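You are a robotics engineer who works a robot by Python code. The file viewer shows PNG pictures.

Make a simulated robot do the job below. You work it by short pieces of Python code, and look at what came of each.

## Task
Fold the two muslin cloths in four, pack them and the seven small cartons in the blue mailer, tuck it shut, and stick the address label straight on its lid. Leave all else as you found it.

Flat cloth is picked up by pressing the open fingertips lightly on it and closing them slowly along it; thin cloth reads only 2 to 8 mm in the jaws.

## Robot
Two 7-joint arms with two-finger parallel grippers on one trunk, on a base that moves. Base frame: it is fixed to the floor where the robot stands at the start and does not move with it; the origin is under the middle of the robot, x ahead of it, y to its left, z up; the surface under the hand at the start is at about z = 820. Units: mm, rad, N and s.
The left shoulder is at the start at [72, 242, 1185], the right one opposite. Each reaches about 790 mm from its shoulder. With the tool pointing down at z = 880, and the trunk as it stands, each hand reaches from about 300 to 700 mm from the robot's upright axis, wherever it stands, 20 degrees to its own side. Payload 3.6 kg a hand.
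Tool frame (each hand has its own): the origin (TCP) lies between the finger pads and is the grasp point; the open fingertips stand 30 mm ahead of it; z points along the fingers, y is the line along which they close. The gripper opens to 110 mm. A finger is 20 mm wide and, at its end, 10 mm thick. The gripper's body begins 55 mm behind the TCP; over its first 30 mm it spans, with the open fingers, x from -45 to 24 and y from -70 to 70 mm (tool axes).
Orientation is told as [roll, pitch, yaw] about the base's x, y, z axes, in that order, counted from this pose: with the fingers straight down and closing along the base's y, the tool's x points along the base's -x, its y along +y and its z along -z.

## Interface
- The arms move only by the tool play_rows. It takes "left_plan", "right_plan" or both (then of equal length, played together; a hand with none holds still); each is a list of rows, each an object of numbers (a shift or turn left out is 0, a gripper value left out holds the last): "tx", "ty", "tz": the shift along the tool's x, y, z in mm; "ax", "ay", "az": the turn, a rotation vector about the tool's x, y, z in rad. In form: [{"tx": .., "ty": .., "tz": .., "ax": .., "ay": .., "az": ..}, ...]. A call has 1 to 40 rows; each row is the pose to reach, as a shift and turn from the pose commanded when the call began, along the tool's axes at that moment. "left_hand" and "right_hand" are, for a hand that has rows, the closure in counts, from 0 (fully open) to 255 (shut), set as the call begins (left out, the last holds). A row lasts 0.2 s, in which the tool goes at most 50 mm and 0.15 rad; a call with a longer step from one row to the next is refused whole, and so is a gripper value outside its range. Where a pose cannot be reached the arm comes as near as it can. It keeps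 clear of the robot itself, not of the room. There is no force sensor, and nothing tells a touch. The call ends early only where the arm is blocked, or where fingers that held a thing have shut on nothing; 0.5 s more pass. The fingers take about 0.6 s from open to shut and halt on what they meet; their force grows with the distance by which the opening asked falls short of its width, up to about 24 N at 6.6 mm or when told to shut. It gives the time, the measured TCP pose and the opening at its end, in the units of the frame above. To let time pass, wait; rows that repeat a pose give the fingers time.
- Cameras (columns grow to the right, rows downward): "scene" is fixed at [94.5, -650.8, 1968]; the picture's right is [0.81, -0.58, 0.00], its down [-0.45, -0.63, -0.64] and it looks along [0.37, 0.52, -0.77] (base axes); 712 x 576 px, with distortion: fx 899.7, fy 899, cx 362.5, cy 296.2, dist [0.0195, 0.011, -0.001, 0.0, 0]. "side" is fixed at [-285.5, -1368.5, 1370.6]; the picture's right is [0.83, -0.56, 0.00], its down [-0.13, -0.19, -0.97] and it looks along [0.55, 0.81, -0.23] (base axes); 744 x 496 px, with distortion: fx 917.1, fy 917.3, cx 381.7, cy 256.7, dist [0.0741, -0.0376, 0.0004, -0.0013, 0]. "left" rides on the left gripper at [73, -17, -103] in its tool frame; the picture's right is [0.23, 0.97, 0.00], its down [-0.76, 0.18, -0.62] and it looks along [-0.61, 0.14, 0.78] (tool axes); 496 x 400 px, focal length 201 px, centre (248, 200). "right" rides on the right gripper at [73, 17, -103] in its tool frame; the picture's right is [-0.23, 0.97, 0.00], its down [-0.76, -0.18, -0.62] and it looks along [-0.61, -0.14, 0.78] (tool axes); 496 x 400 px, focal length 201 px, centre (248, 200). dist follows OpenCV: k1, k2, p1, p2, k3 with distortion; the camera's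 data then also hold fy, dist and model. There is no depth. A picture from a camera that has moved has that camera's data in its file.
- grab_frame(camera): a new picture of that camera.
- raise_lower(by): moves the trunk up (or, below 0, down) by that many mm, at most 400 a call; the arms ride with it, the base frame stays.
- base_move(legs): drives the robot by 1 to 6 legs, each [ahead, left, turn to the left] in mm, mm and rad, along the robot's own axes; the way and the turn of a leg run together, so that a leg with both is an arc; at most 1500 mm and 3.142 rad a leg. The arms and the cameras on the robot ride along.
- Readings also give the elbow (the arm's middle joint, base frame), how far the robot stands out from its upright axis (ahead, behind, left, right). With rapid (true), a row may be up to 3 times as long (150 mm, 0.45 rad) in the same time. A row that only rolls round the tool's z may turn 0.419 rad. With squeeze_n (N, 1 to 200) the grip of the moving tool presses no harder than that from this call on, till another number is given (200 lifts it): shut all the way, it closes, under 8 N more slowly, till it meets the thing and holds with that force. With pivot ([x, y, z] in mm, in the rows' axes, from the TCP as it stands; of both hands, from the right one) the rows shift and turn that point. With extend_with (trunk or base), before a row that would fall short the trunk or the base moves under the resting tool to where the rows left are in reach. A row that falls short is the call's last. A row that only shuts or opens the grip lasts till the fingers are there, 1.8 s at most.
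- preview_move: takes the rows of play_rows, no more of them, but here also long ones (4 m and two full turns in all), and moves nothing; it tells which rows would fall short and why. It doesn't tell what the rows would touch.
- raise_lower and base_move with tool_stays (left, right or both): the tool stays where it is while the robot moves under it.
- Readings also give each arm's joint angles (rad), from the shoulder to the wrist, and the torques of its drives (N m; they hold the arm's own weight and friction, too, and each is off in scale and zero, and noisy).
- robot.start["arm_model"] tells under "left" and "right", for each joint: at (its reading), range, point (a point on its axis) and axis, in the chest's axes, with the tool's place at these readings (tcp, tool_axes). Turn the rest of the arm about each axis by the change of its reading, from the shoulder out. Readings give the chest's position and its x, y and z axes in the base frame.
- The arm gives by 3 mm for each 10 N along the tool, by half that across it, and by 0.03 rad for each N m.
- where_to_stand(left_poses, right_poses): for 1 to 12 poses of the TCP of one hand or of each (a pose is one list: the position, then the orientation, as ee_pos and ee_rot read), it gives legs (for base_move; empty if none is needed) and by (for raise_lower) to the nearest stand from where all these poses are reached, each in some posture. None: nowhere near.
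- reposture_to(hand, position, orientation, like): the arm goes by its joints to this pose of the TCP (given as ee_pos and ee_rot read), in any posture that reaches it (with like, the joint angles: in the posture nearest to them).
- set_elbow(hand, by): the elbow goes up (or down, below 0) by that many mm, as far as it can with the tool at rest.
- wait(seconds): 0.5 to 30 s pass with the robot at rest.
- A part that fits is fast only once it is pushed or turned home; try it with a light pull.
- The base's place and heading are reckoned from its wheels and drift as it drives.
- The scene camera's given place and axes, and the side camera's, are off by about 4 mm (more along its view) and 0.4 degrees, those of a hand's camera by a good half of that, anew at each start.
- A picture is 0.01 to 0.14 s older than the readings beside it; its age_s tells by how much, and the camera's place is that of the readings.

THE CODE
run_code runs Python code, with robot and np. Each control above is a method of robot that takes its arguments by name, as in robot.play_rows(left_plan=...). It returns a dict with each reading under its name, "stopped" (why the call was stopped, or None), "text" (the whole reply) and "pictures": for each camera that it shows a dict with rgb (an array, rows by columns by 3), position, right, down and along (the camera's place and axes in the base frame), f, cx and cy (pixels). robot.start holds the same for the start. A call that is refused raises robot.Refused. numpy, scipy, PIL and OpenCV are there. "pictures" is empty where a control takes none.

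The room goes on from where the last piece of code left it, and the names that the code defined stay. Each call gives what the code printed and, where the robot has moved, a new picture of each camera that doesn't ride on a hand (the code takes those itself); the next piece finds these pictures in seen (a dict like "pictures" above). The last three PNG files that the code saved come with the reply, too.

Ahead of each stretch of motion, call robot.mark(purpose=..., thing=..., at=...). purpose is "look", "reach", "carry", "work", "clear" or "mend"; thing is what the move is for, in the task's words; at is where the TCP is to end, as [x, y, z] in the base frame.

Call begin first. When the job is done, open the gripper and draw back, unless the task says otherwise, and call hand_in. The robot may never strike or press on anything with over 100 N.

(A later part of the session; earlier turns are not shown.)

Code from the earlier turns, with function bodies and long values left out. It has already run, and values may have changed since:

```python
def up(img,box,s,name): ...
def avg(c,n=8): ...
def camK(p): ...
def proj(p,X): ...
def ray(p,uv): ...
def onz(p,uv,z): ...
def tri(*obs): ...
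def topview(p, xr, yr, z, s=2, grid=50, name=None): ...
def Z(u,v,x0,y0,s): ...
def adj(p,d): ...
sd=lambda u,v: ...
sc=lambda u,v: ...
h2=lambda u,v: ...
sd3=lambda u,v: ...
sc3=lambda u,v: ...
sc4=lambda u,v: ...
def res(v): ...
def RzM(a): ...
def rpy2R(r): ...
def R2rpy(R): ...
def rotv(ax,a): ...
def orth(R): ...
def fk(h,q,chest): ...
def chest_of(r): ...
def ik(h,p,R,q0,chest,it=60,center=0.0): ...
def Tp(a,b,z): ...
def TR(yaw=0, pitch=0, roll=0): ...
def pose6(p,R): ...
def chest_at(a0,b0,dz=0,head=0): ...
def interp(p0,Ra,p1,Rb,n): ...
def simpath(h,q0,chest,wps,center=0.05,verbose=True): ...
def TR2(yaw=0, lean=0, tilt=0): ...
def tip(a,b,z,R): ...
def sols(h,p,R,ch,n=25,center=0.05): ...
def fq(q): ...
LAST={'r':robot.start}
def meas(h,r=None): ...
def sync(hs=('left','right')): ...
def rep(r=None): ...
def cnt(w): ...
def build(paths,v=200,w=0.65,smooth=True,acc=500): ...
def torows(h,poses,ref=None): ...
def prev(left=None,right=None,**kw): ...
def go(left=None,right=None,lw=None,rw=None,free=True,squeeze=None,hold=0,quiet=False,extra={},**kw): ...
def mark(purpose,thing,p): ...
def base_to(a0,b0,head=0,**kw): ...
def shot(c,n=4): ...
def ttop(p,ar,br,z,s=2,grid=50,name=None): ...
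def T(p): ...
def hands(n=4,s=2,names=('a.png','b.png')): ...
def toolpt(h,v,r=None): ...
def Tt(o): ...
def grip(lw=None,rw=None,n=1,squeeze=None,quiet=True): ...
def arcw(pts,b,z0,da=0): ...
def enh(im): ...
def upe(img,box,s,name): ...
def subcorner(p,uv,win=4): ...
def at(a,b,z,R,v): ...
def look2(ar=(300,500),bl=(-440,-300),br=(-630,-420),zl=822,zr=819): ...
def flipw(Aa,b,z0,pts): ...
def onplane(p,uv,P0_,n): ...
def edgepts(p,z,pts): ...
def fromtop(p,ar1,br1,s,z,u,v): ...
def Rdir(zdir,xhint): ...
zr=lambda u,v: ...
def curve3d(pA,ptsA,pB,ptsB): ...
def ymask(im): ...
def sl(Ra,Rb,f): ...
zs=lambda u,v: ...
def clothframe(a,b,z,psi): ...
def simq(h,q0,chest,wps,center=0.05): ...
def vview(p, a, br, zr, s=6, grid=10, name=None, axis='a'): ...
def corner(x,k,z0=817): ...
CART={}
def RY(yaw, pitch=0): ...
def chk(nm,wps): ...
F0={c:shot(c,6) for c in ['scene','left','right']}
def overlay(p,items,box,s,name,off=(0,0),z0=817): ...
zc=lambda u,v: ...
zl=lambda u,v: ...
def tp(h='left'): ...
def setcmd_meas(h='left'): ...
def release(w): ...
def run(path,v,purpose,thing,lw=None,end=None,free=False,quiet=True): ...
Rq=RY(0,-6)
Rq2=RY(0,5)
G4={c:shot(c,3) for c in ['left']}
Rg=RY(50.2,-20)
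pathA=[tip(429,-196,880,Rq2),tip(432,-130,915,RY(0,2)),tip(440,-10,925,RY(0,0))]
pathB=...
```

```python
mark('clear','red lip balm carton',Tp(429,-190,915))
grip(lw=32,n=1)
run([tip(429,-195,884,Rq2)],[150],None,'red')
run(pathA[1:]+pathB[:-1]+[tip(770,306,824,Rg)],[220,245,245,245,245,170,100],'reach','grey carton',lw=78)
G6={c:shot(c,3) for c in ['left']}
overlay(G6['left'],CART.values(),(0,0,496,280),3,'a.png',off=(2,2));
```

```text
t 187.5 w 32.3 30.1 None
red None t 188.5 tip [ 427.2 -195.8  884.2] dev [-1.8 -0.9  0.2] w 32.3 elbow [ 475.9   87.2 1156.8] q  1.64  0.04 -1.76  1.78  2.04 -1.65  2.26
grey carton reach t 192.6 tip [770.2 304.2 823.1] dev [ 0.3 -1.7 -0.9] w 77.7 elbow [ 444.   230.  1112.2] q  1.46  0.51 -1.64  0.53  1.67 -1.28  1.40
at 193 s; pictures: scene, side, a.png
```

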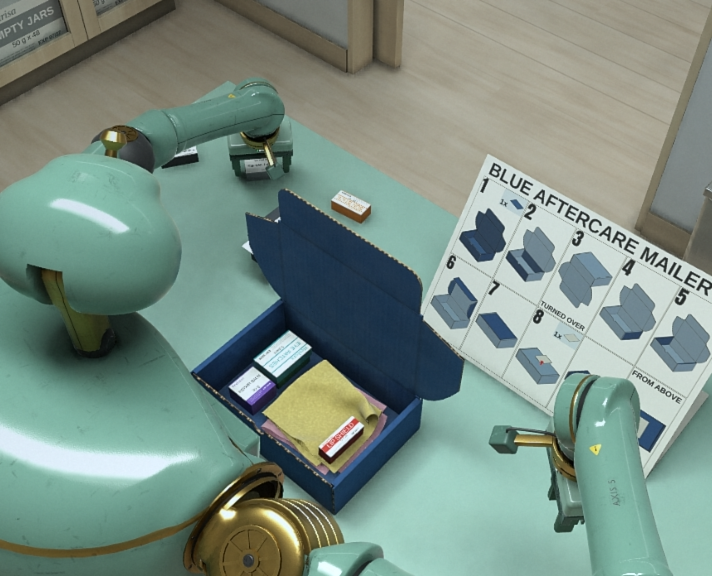

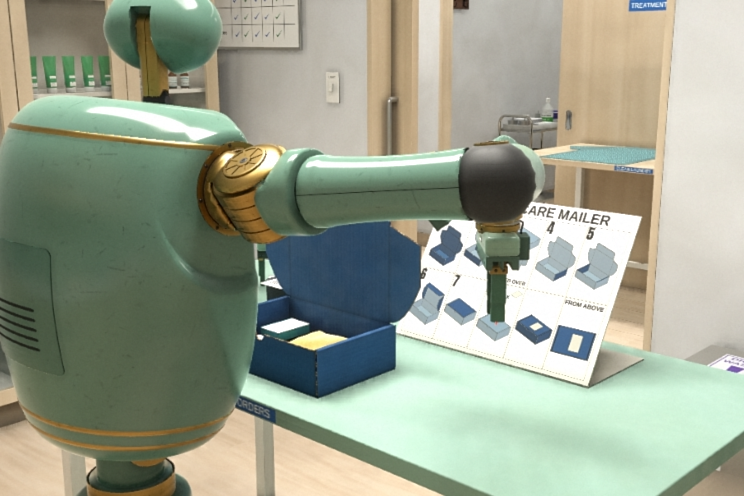

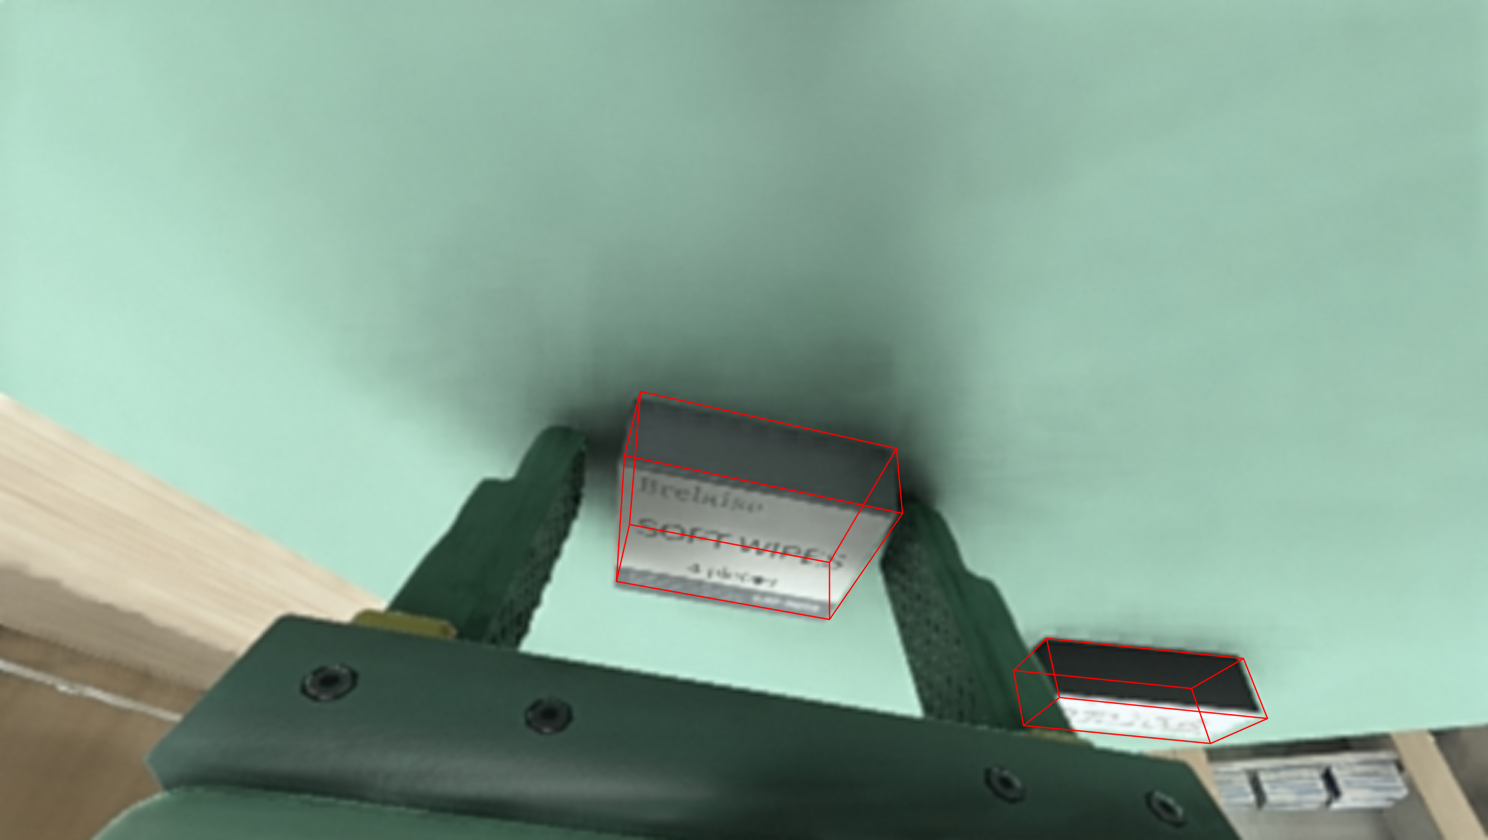

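```python
grip(lw=53,n=2,squeeze=15)
if 55<LAST['r']['left_gripper_width']<62:
    Rq3=RY(0,-20)
    run([tip(760,297,852,Rg),tip(700,283,892,RY(42,-16)),tip(550,225,922,RY(18,-8)),tip(462,105,932,RY(2,-6)),tip(462,-5,932,RY(0,-8)),tip(480,-90,910,RY(0,-17)),tip(490,-119,875,Rq3),tip(491,-120,847,Rq3)],[130,230,245,245,240,200,130,65],'carry','grey carton')
    G7={c:shot(c,3) for c in ['left','side']}
    up(G7['left']['rgb'],(0,0,496,280),3,'a.png'); upe(G7['side']['rgb'],(245,270,405,400),7,'b.png')
```

```text
t 193.7 w 59.4 30.1 None
grey carton carry t 197.9 tip [ 489.6 -120.7  846.7] dev [-1.3 -0.6 -0.3] w 59.4 elbow [ 471.3  151.9 1135. ] q  1.58  0.24 -1.90  2.04  1.48 -1.72  2.46
at 198 s; pictures: scene, side, a.png, b.png
```

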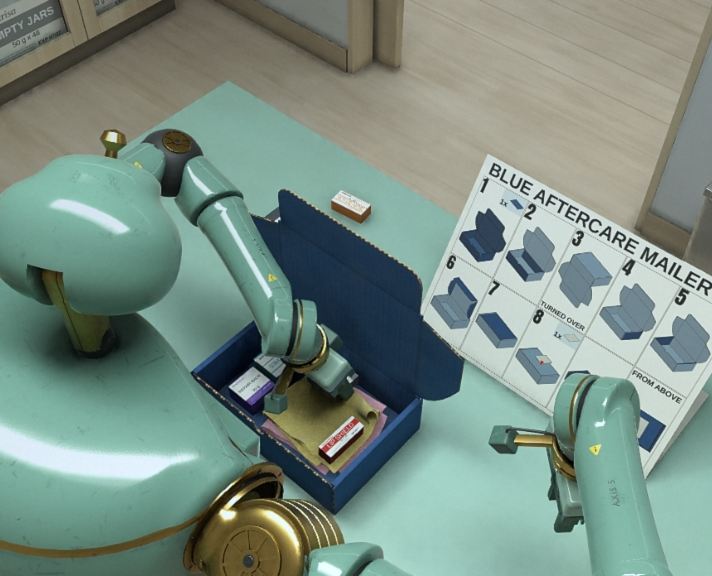

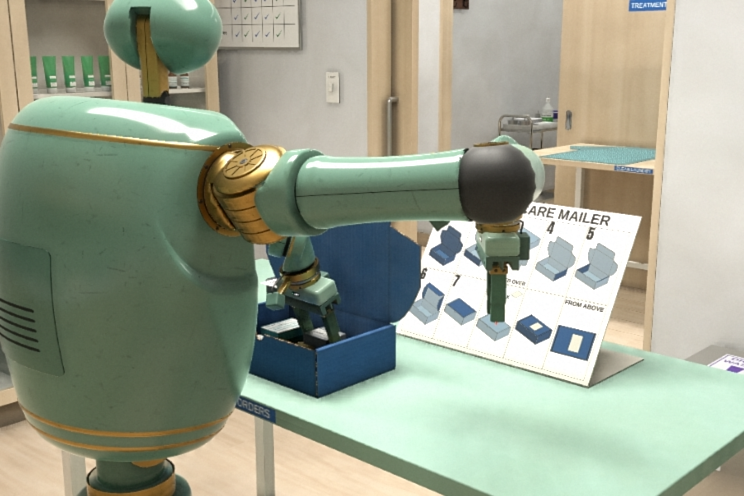

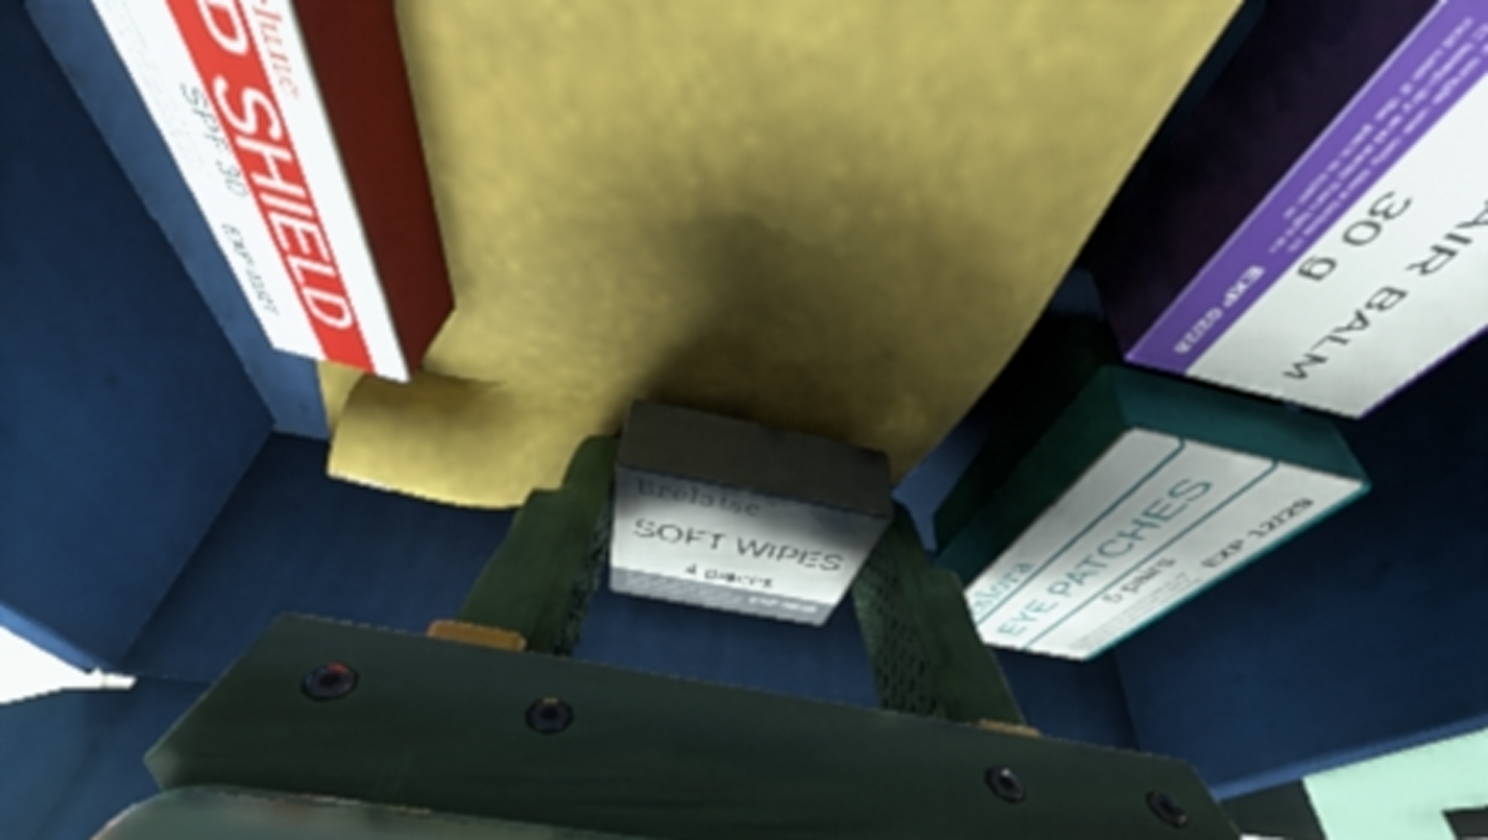

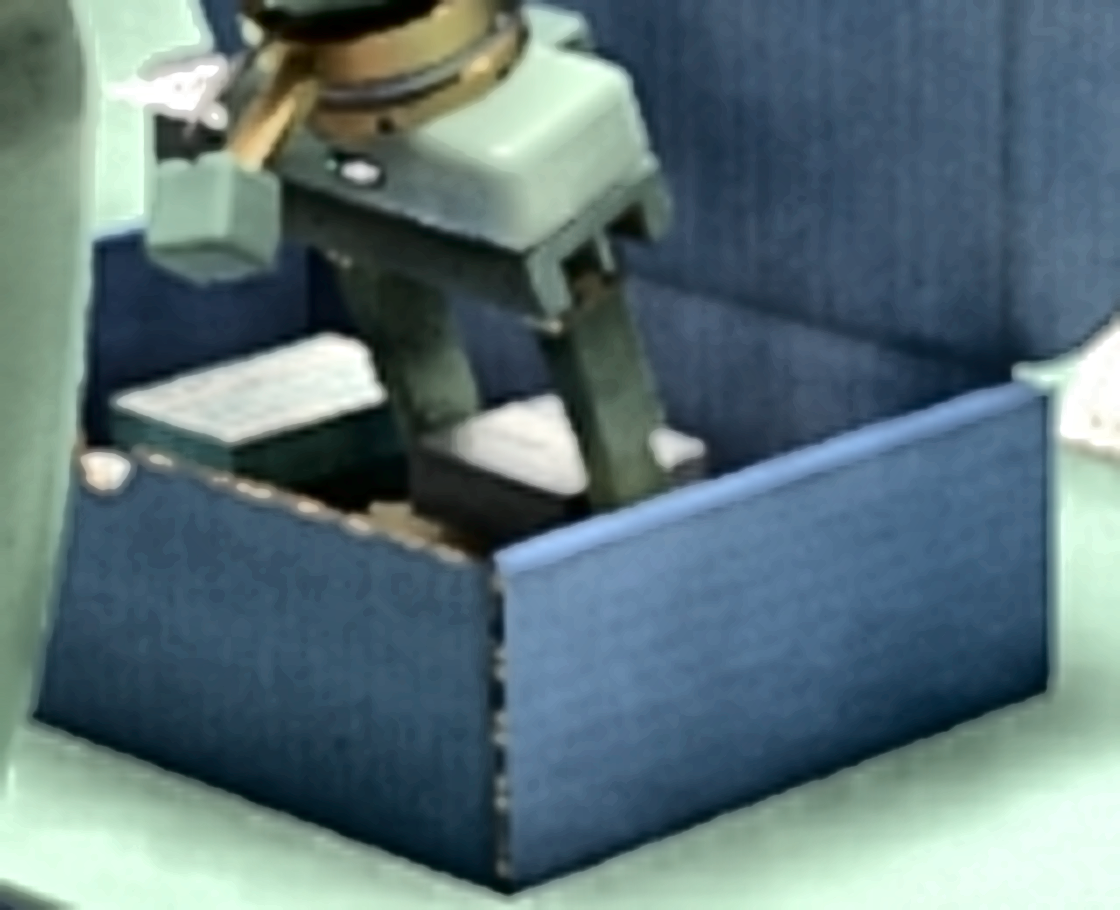

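```python
Rg=RY(6.5,-20)
pathA=[tip(481,-118,882,Rq3)]
pathB=[tip(466,-60,920,RY(0,-12)),tip(458,20,928,RY(0,-6)),tip(465,125,930,RY(1,-5)),tip(560,205,935,RY(4,-9)),tip(715,185,930,RY(6,-16)),tip(786,118,880,Rg),tip(797,113,850,Rg),tip(803,112,823.5,Rg)]
v=[220,245,245,245,245,220,150,90]
print(prev(left=pathA+pathB))
r=LAST['r']; q=np.array(r['left_joint angles']); ch=chest_of(r)
for wp in pathA+pathB:
    q,w,m,pts=simq('left',q,ch,[wp]); E,W=T(pts[3]),T(pts[5]); f=(527-E[0])/(W[0]-E[0])
    print(np.round(E),np.round(W),np.round(E+f*(W-E)) if 0<f<1 else '')
```

```text
rows 21 | every row is in reach
True
[ 471.  159. 1141.] [ 406. -118. 1089.] 
[ 457.  223. 1180.] [ 420.  -60. 1135.] 
[ 409.  306. 1186.] [ 435.   20. 1147.] 
[ 318.  383. 1176.] [ 446.  125. 1149.] 
[ 305.  389. 1169.] [ 526.  203. 1152.] 
[ 399.  314. 1145.] [ 655.  179. 1142.] [ 527.  246. 1143.]
[ 447.  225. 1111.] [ 711.  110. 1087.] [ 527.  190. 1104.]
[ 451.  199. 1093.] [ 722.  105. 1057.] [ 527.  172. 1083.]
[ 453.  177. 1081.] [ 728.  104. 1030.] [ 527.  157. 1067.]
at 198 s; pictures: scene, side
```

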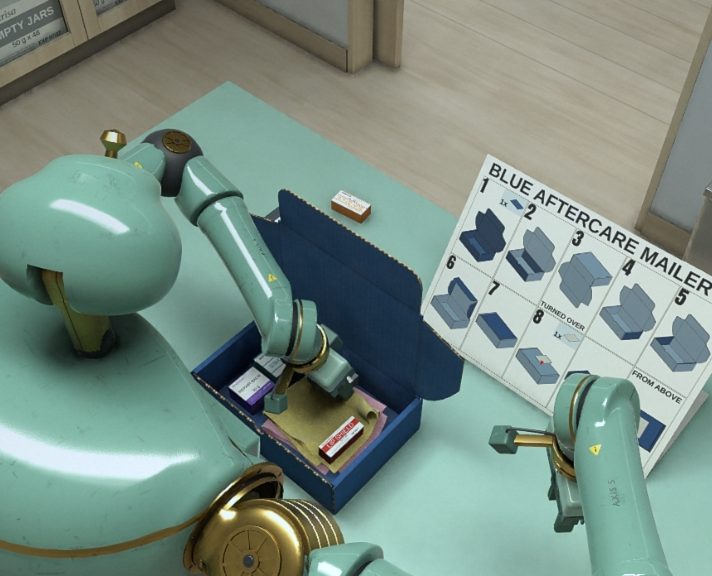

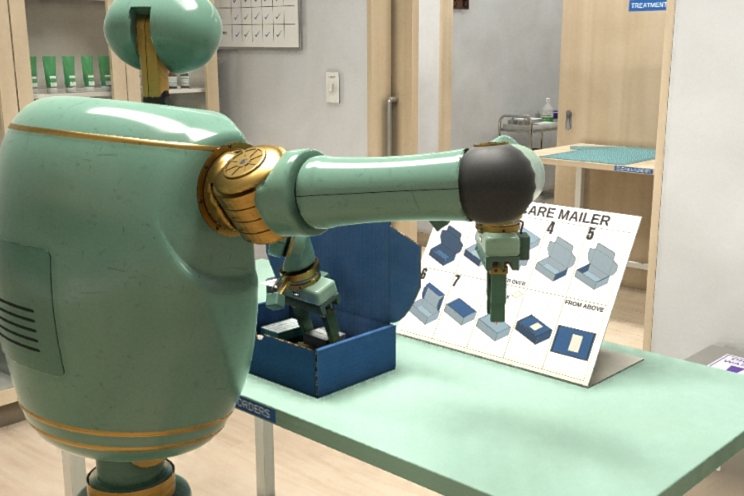

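```python
mark('clear','grey carton',Tp(471,-118,910))
grip(lw=67,n=1)
run(pathA,[150],None,'grey')
run(pathB,v,'reach','orange carton',lw=84)
G8={c:shot(c,3) for c in ['left']}
overlay(G8['left'],CART.values(),(0,0,496,280),3,'a.png',off=(2,2));
```

```text
t 198.5 w 67.3 30.1 None
grey None t 199.6 tip [ 479.6 -118.5  882.4] dev [-1.3 -0.4  0.4] w 67.3 elbow [ 473.7  154.2 1158.9] q  1.66  0.25 -1.85  2.12  1.59 -1.78  2.52
orange carton reach t 203.7 tip [802.7 110.6 823.5] dev [-0.4 -1.3  0. ] w 84.3 elbow [ 459.   183.6 1104. ] q  1.45  0.35 -1.56  0.71  1.60 -1.20  0.91
at 204 s; pictures: scene, side, a.png
```

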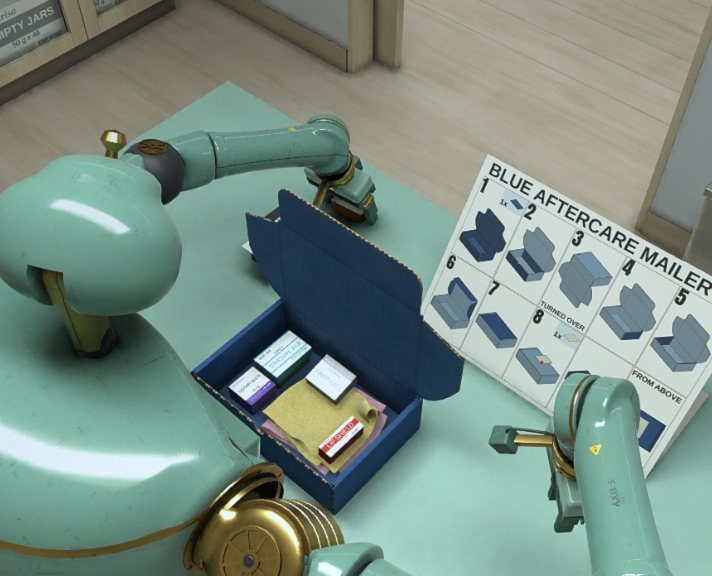

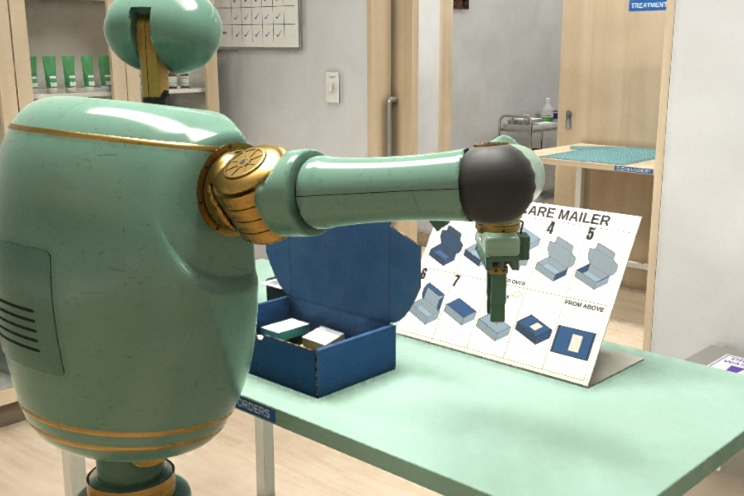

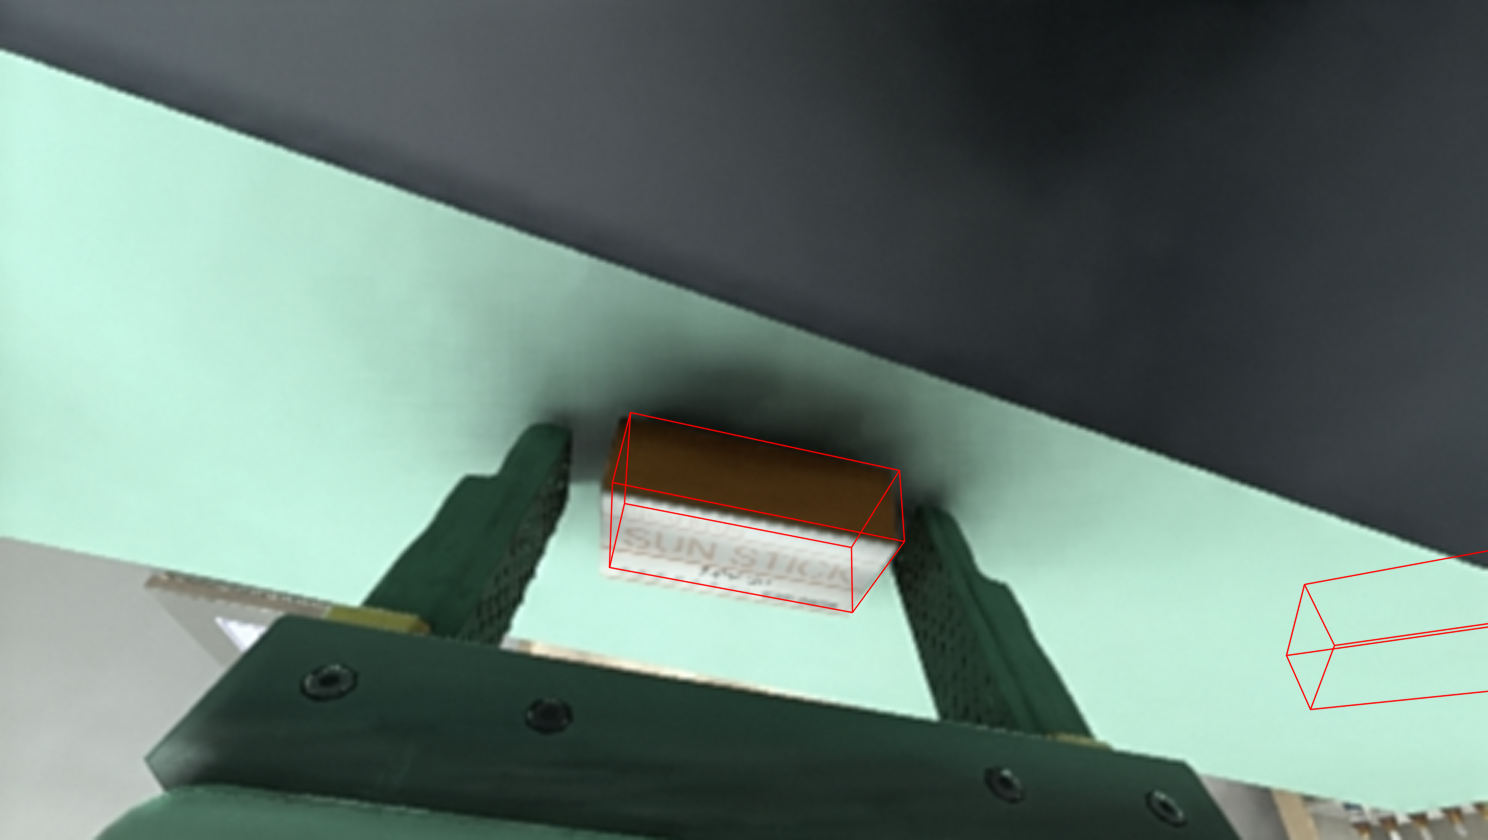

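```python
grip(lw=58,n=2,squeeze=15)
if 60<LAST['r']['left_gripper_width']<68:
    run([tip(799,114,850,Rg),tip(787,130,895,Rg),tip(718,192,932,RY(6,-16)),tip(560,205,935,RY(4,-9)),tip(465,122,932,RY(1,-5)),tip(457,10,932,RY(0,-7)),tip(449,-85,912,RY(0,-16)),tip(446,-119,875,Rq3),tip(446,-120,845,Rq3)],[130,200,245,245,245,240,200,130,65],'carry','orange carton')
    G9={c:shot(c,3) for c in ['left','side']}
    up(G9['left']['rgb'],(0,0,496,280),3,'a.png')
```

```text
t 204.9 w 64.5 30.1 None
orange carton carry t 209.5 tip [ 444.6 -120.7  844.9] dev [-1.2 -0.6 -0.1] w 64.2 elbow [ 472.2  138.3 1132.9] q  1.58  0.20 -1.94  2.16  1.48 -1.79  2.66
at 210 s; pictures: scene, side, a.png
```

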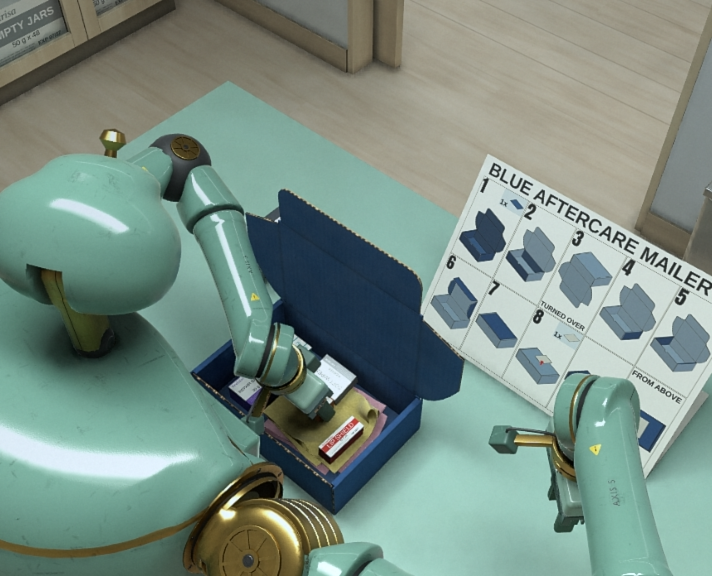

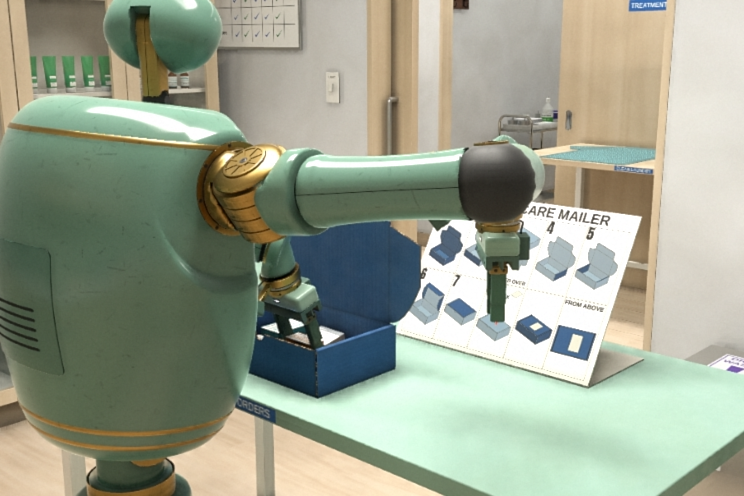

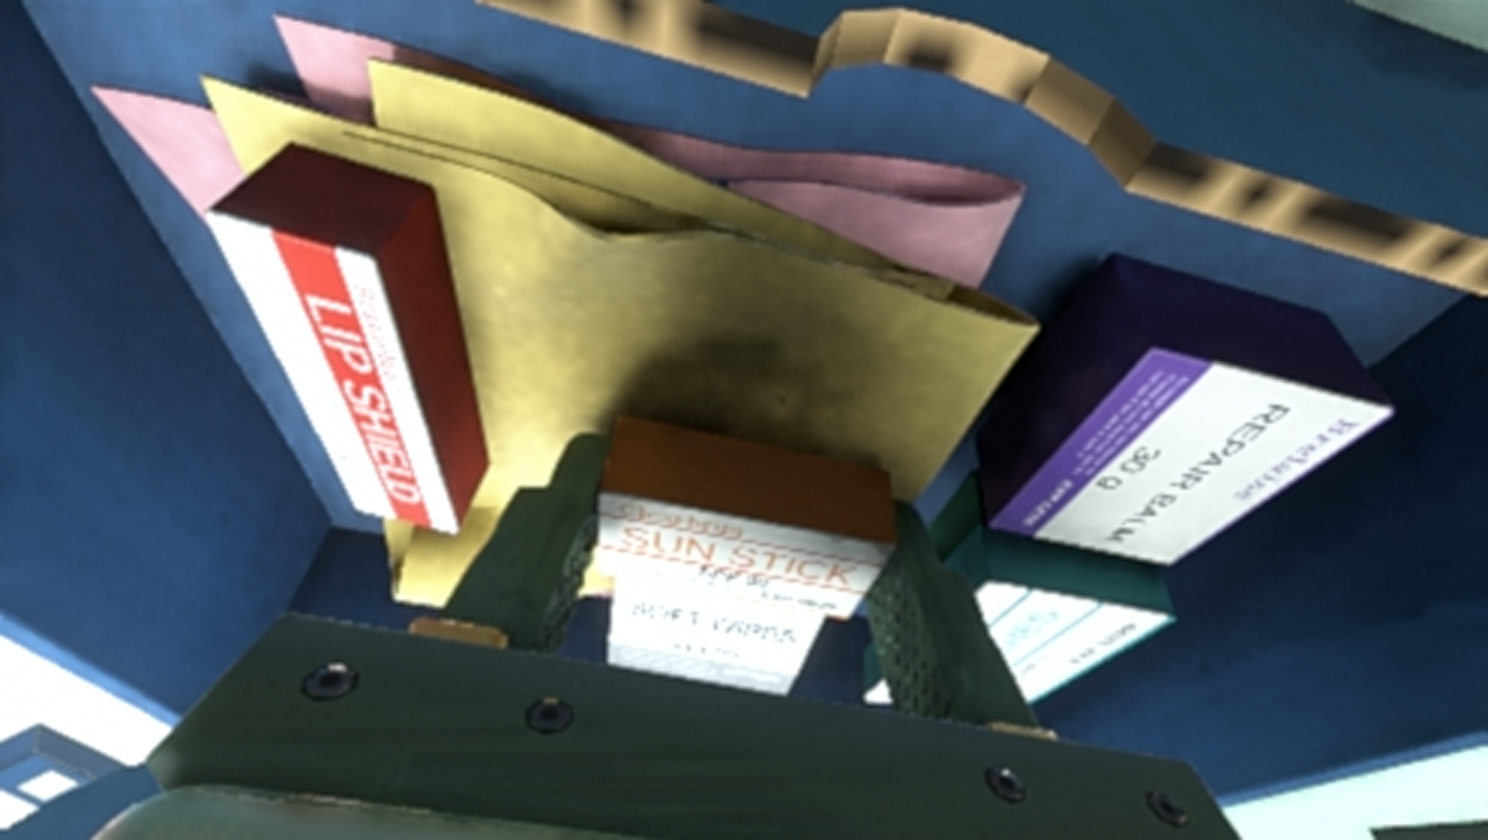

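```python
Rg=RY(58,-12.5)
pathA=[tip(444,-118,882,RY(0,-17))]
pathB=[tip(450,-55,920,RY(0,-10)),tip(456,25,928,RY(0,-5)),tip(470,140,925,RY(6,-4)),tip(570,320,905,RY(32,-8)),tip(668,420,872,RY(54,-12)),tip(683,436,848,Rg),tip(687,441.5,823,Rg)]
v=[220,245,245,245,245,160,90]
if prev(left=pathA+pathB):
    mark('clear','orange carton',Tp(435,-118,910))
    grip(lw=71,n=1)
    run(pathA,[150],None,'orange')
    run(pathB,v,'reach','black carton',lw=88)
    G10={c:shot(c,3) for c in ['left']}
    overlay(G10['left'],[CART['black']],(0,0,496,280),3,'a.png',off=(2,2));
```

```text
rows 20 | every row is in reach
t 210.1 w 71.3 30.1 None
orange None t 211.1 tip [ 443.  -119.1  882.4] dev [-0.9 -1.   0.4] w 71.3 elbow [ 475.   146.  1163.9] q  1.67  0.23 -1.87  2.19  1.64 -1.78  2.61
black carton reach t 215.1 tip [687.4 440.2 822.5] dev [ 0.5 -1.3 -0.5] w 88.2 elbow [ 401.4  303.6 1118.9] q  1.44  0.78 -1.64  0.53  1.91 -1.32  1.19
at 215 s; pictures: scene, side, a.png
```

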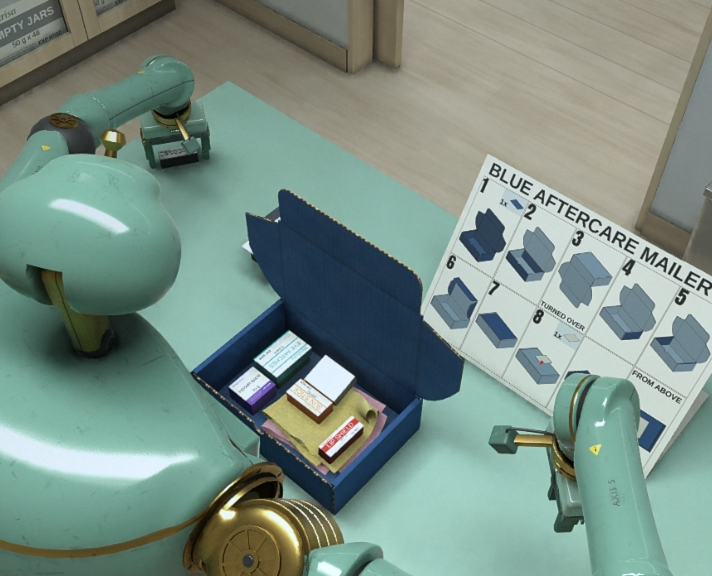

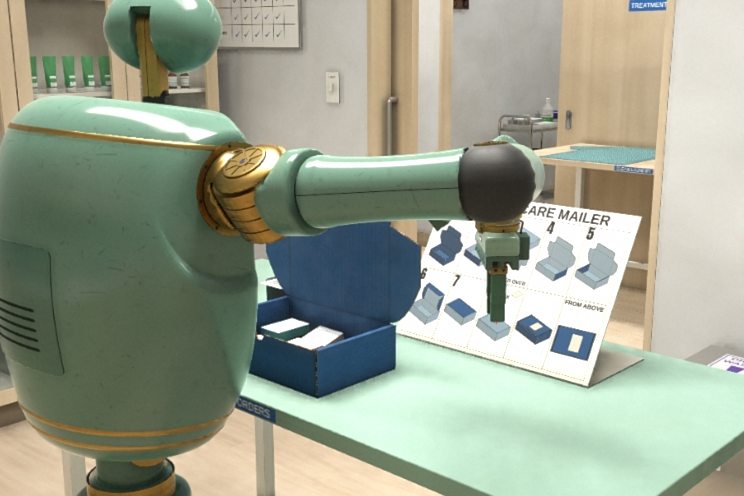

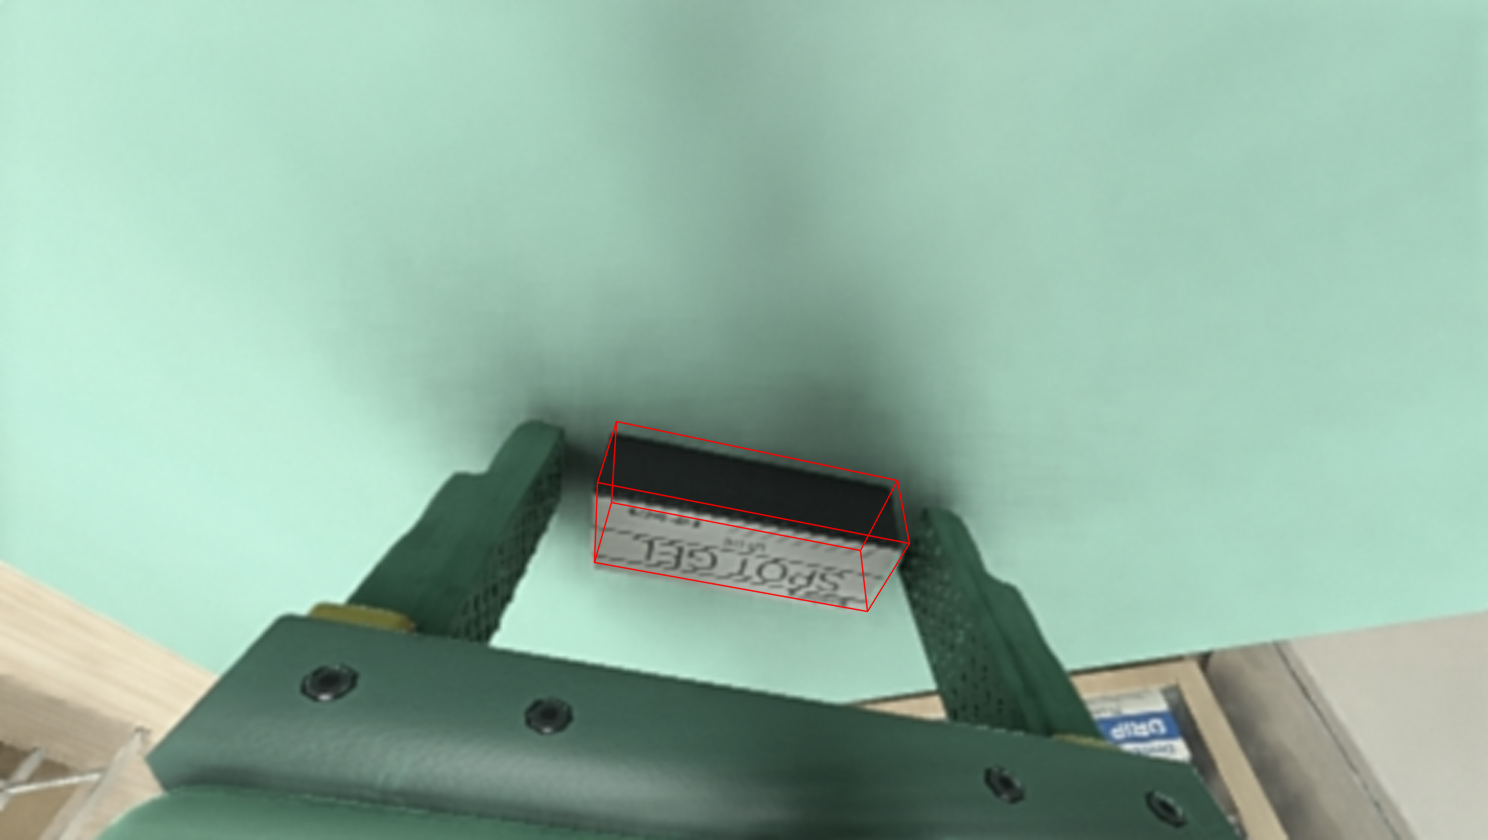

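```python
Rq4=RY(0,-12.5)
pathC=[tip(681,434,850,Rg),tip(660,410,880,RY(52,-12)),tip(560,300,915,RY(29,-8)),tip(465,130,932,RY(5,-4)),tip(450,10,932,RY(0,-4)),tip(424,-85,912,RY(0,-9)),tip(412,-120,875,Rq4),tip(412,-122,843,Rq4)]
if prev(left=pathC):
    grip(lw=63,n=2,squeeze=15)
    if 65<LAST['r']['left_gripper_width']<73:
        run(pathC,[130,220,245,245,240,200,130,65],'carry','black carton')
        G11={c:shot(c,3) for c in ['left','side']}
        up(G11['left']['rgb'],(0,0,496,280),3,'a.png')
```

```text
rows 20 | every row is in reach
t 216.4 w 69.3 30.1 None
black carton carry t 220.9 tip [ 410.5 -123.2  842.8] dev [-1.4 -1.1 -0.2] w 69.3 elbow [ 473.2  133.9 1134. ] q  1.58  0.19 -1.93  2.18  1.57 -1.73  2.63
at 221 s; pictures: scene, side, a.png
```

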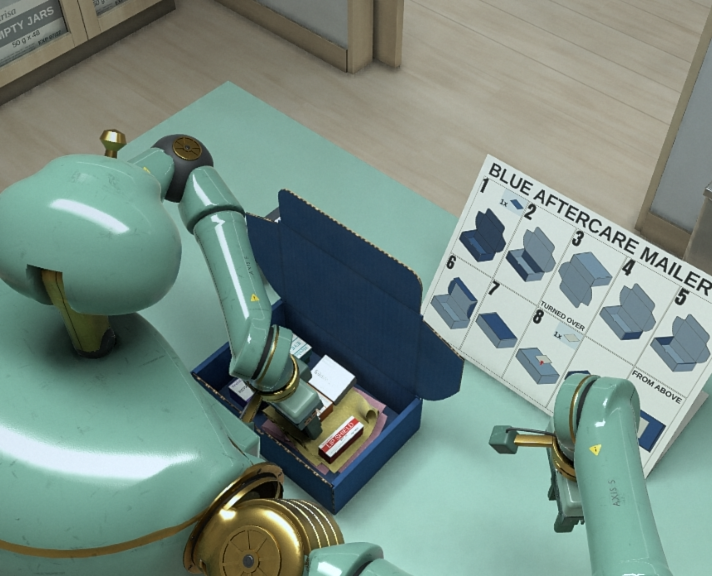

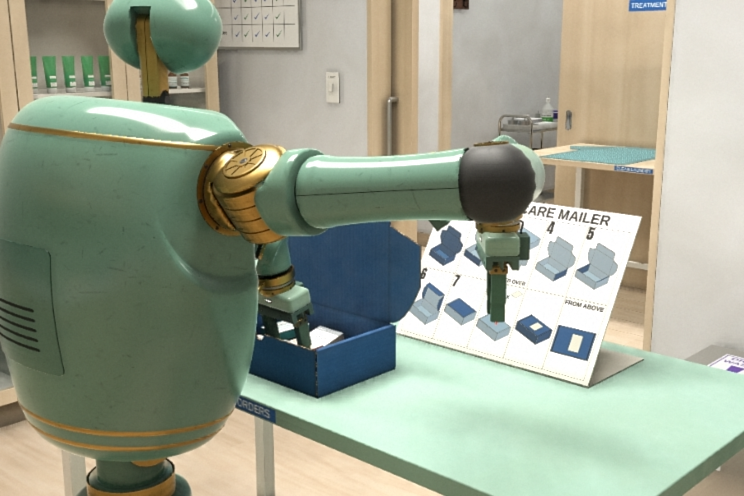

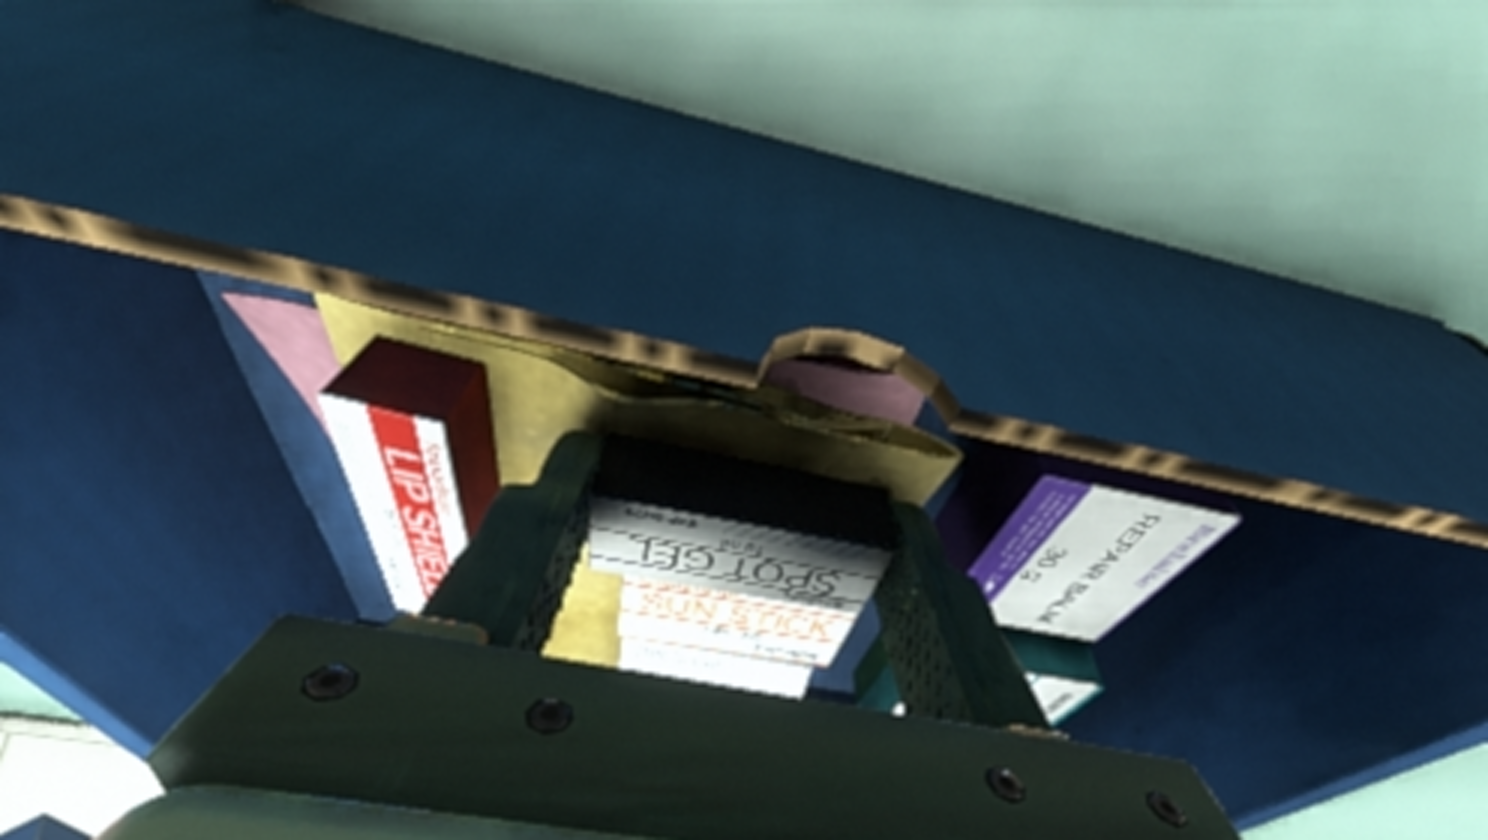

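```python
upe(F0['scene']['rgb'],(235,180,475,420),6,'a.png')
upe(F0['side']['rgb'],(250,200,440,400),7,'b.png')
vview(F0['scene'],529,(-350,100),(870,1160),s=3.5,grid=25,name='c.png');
```

```text
at 221 s; pictures: a.png, b.png, c.png
```

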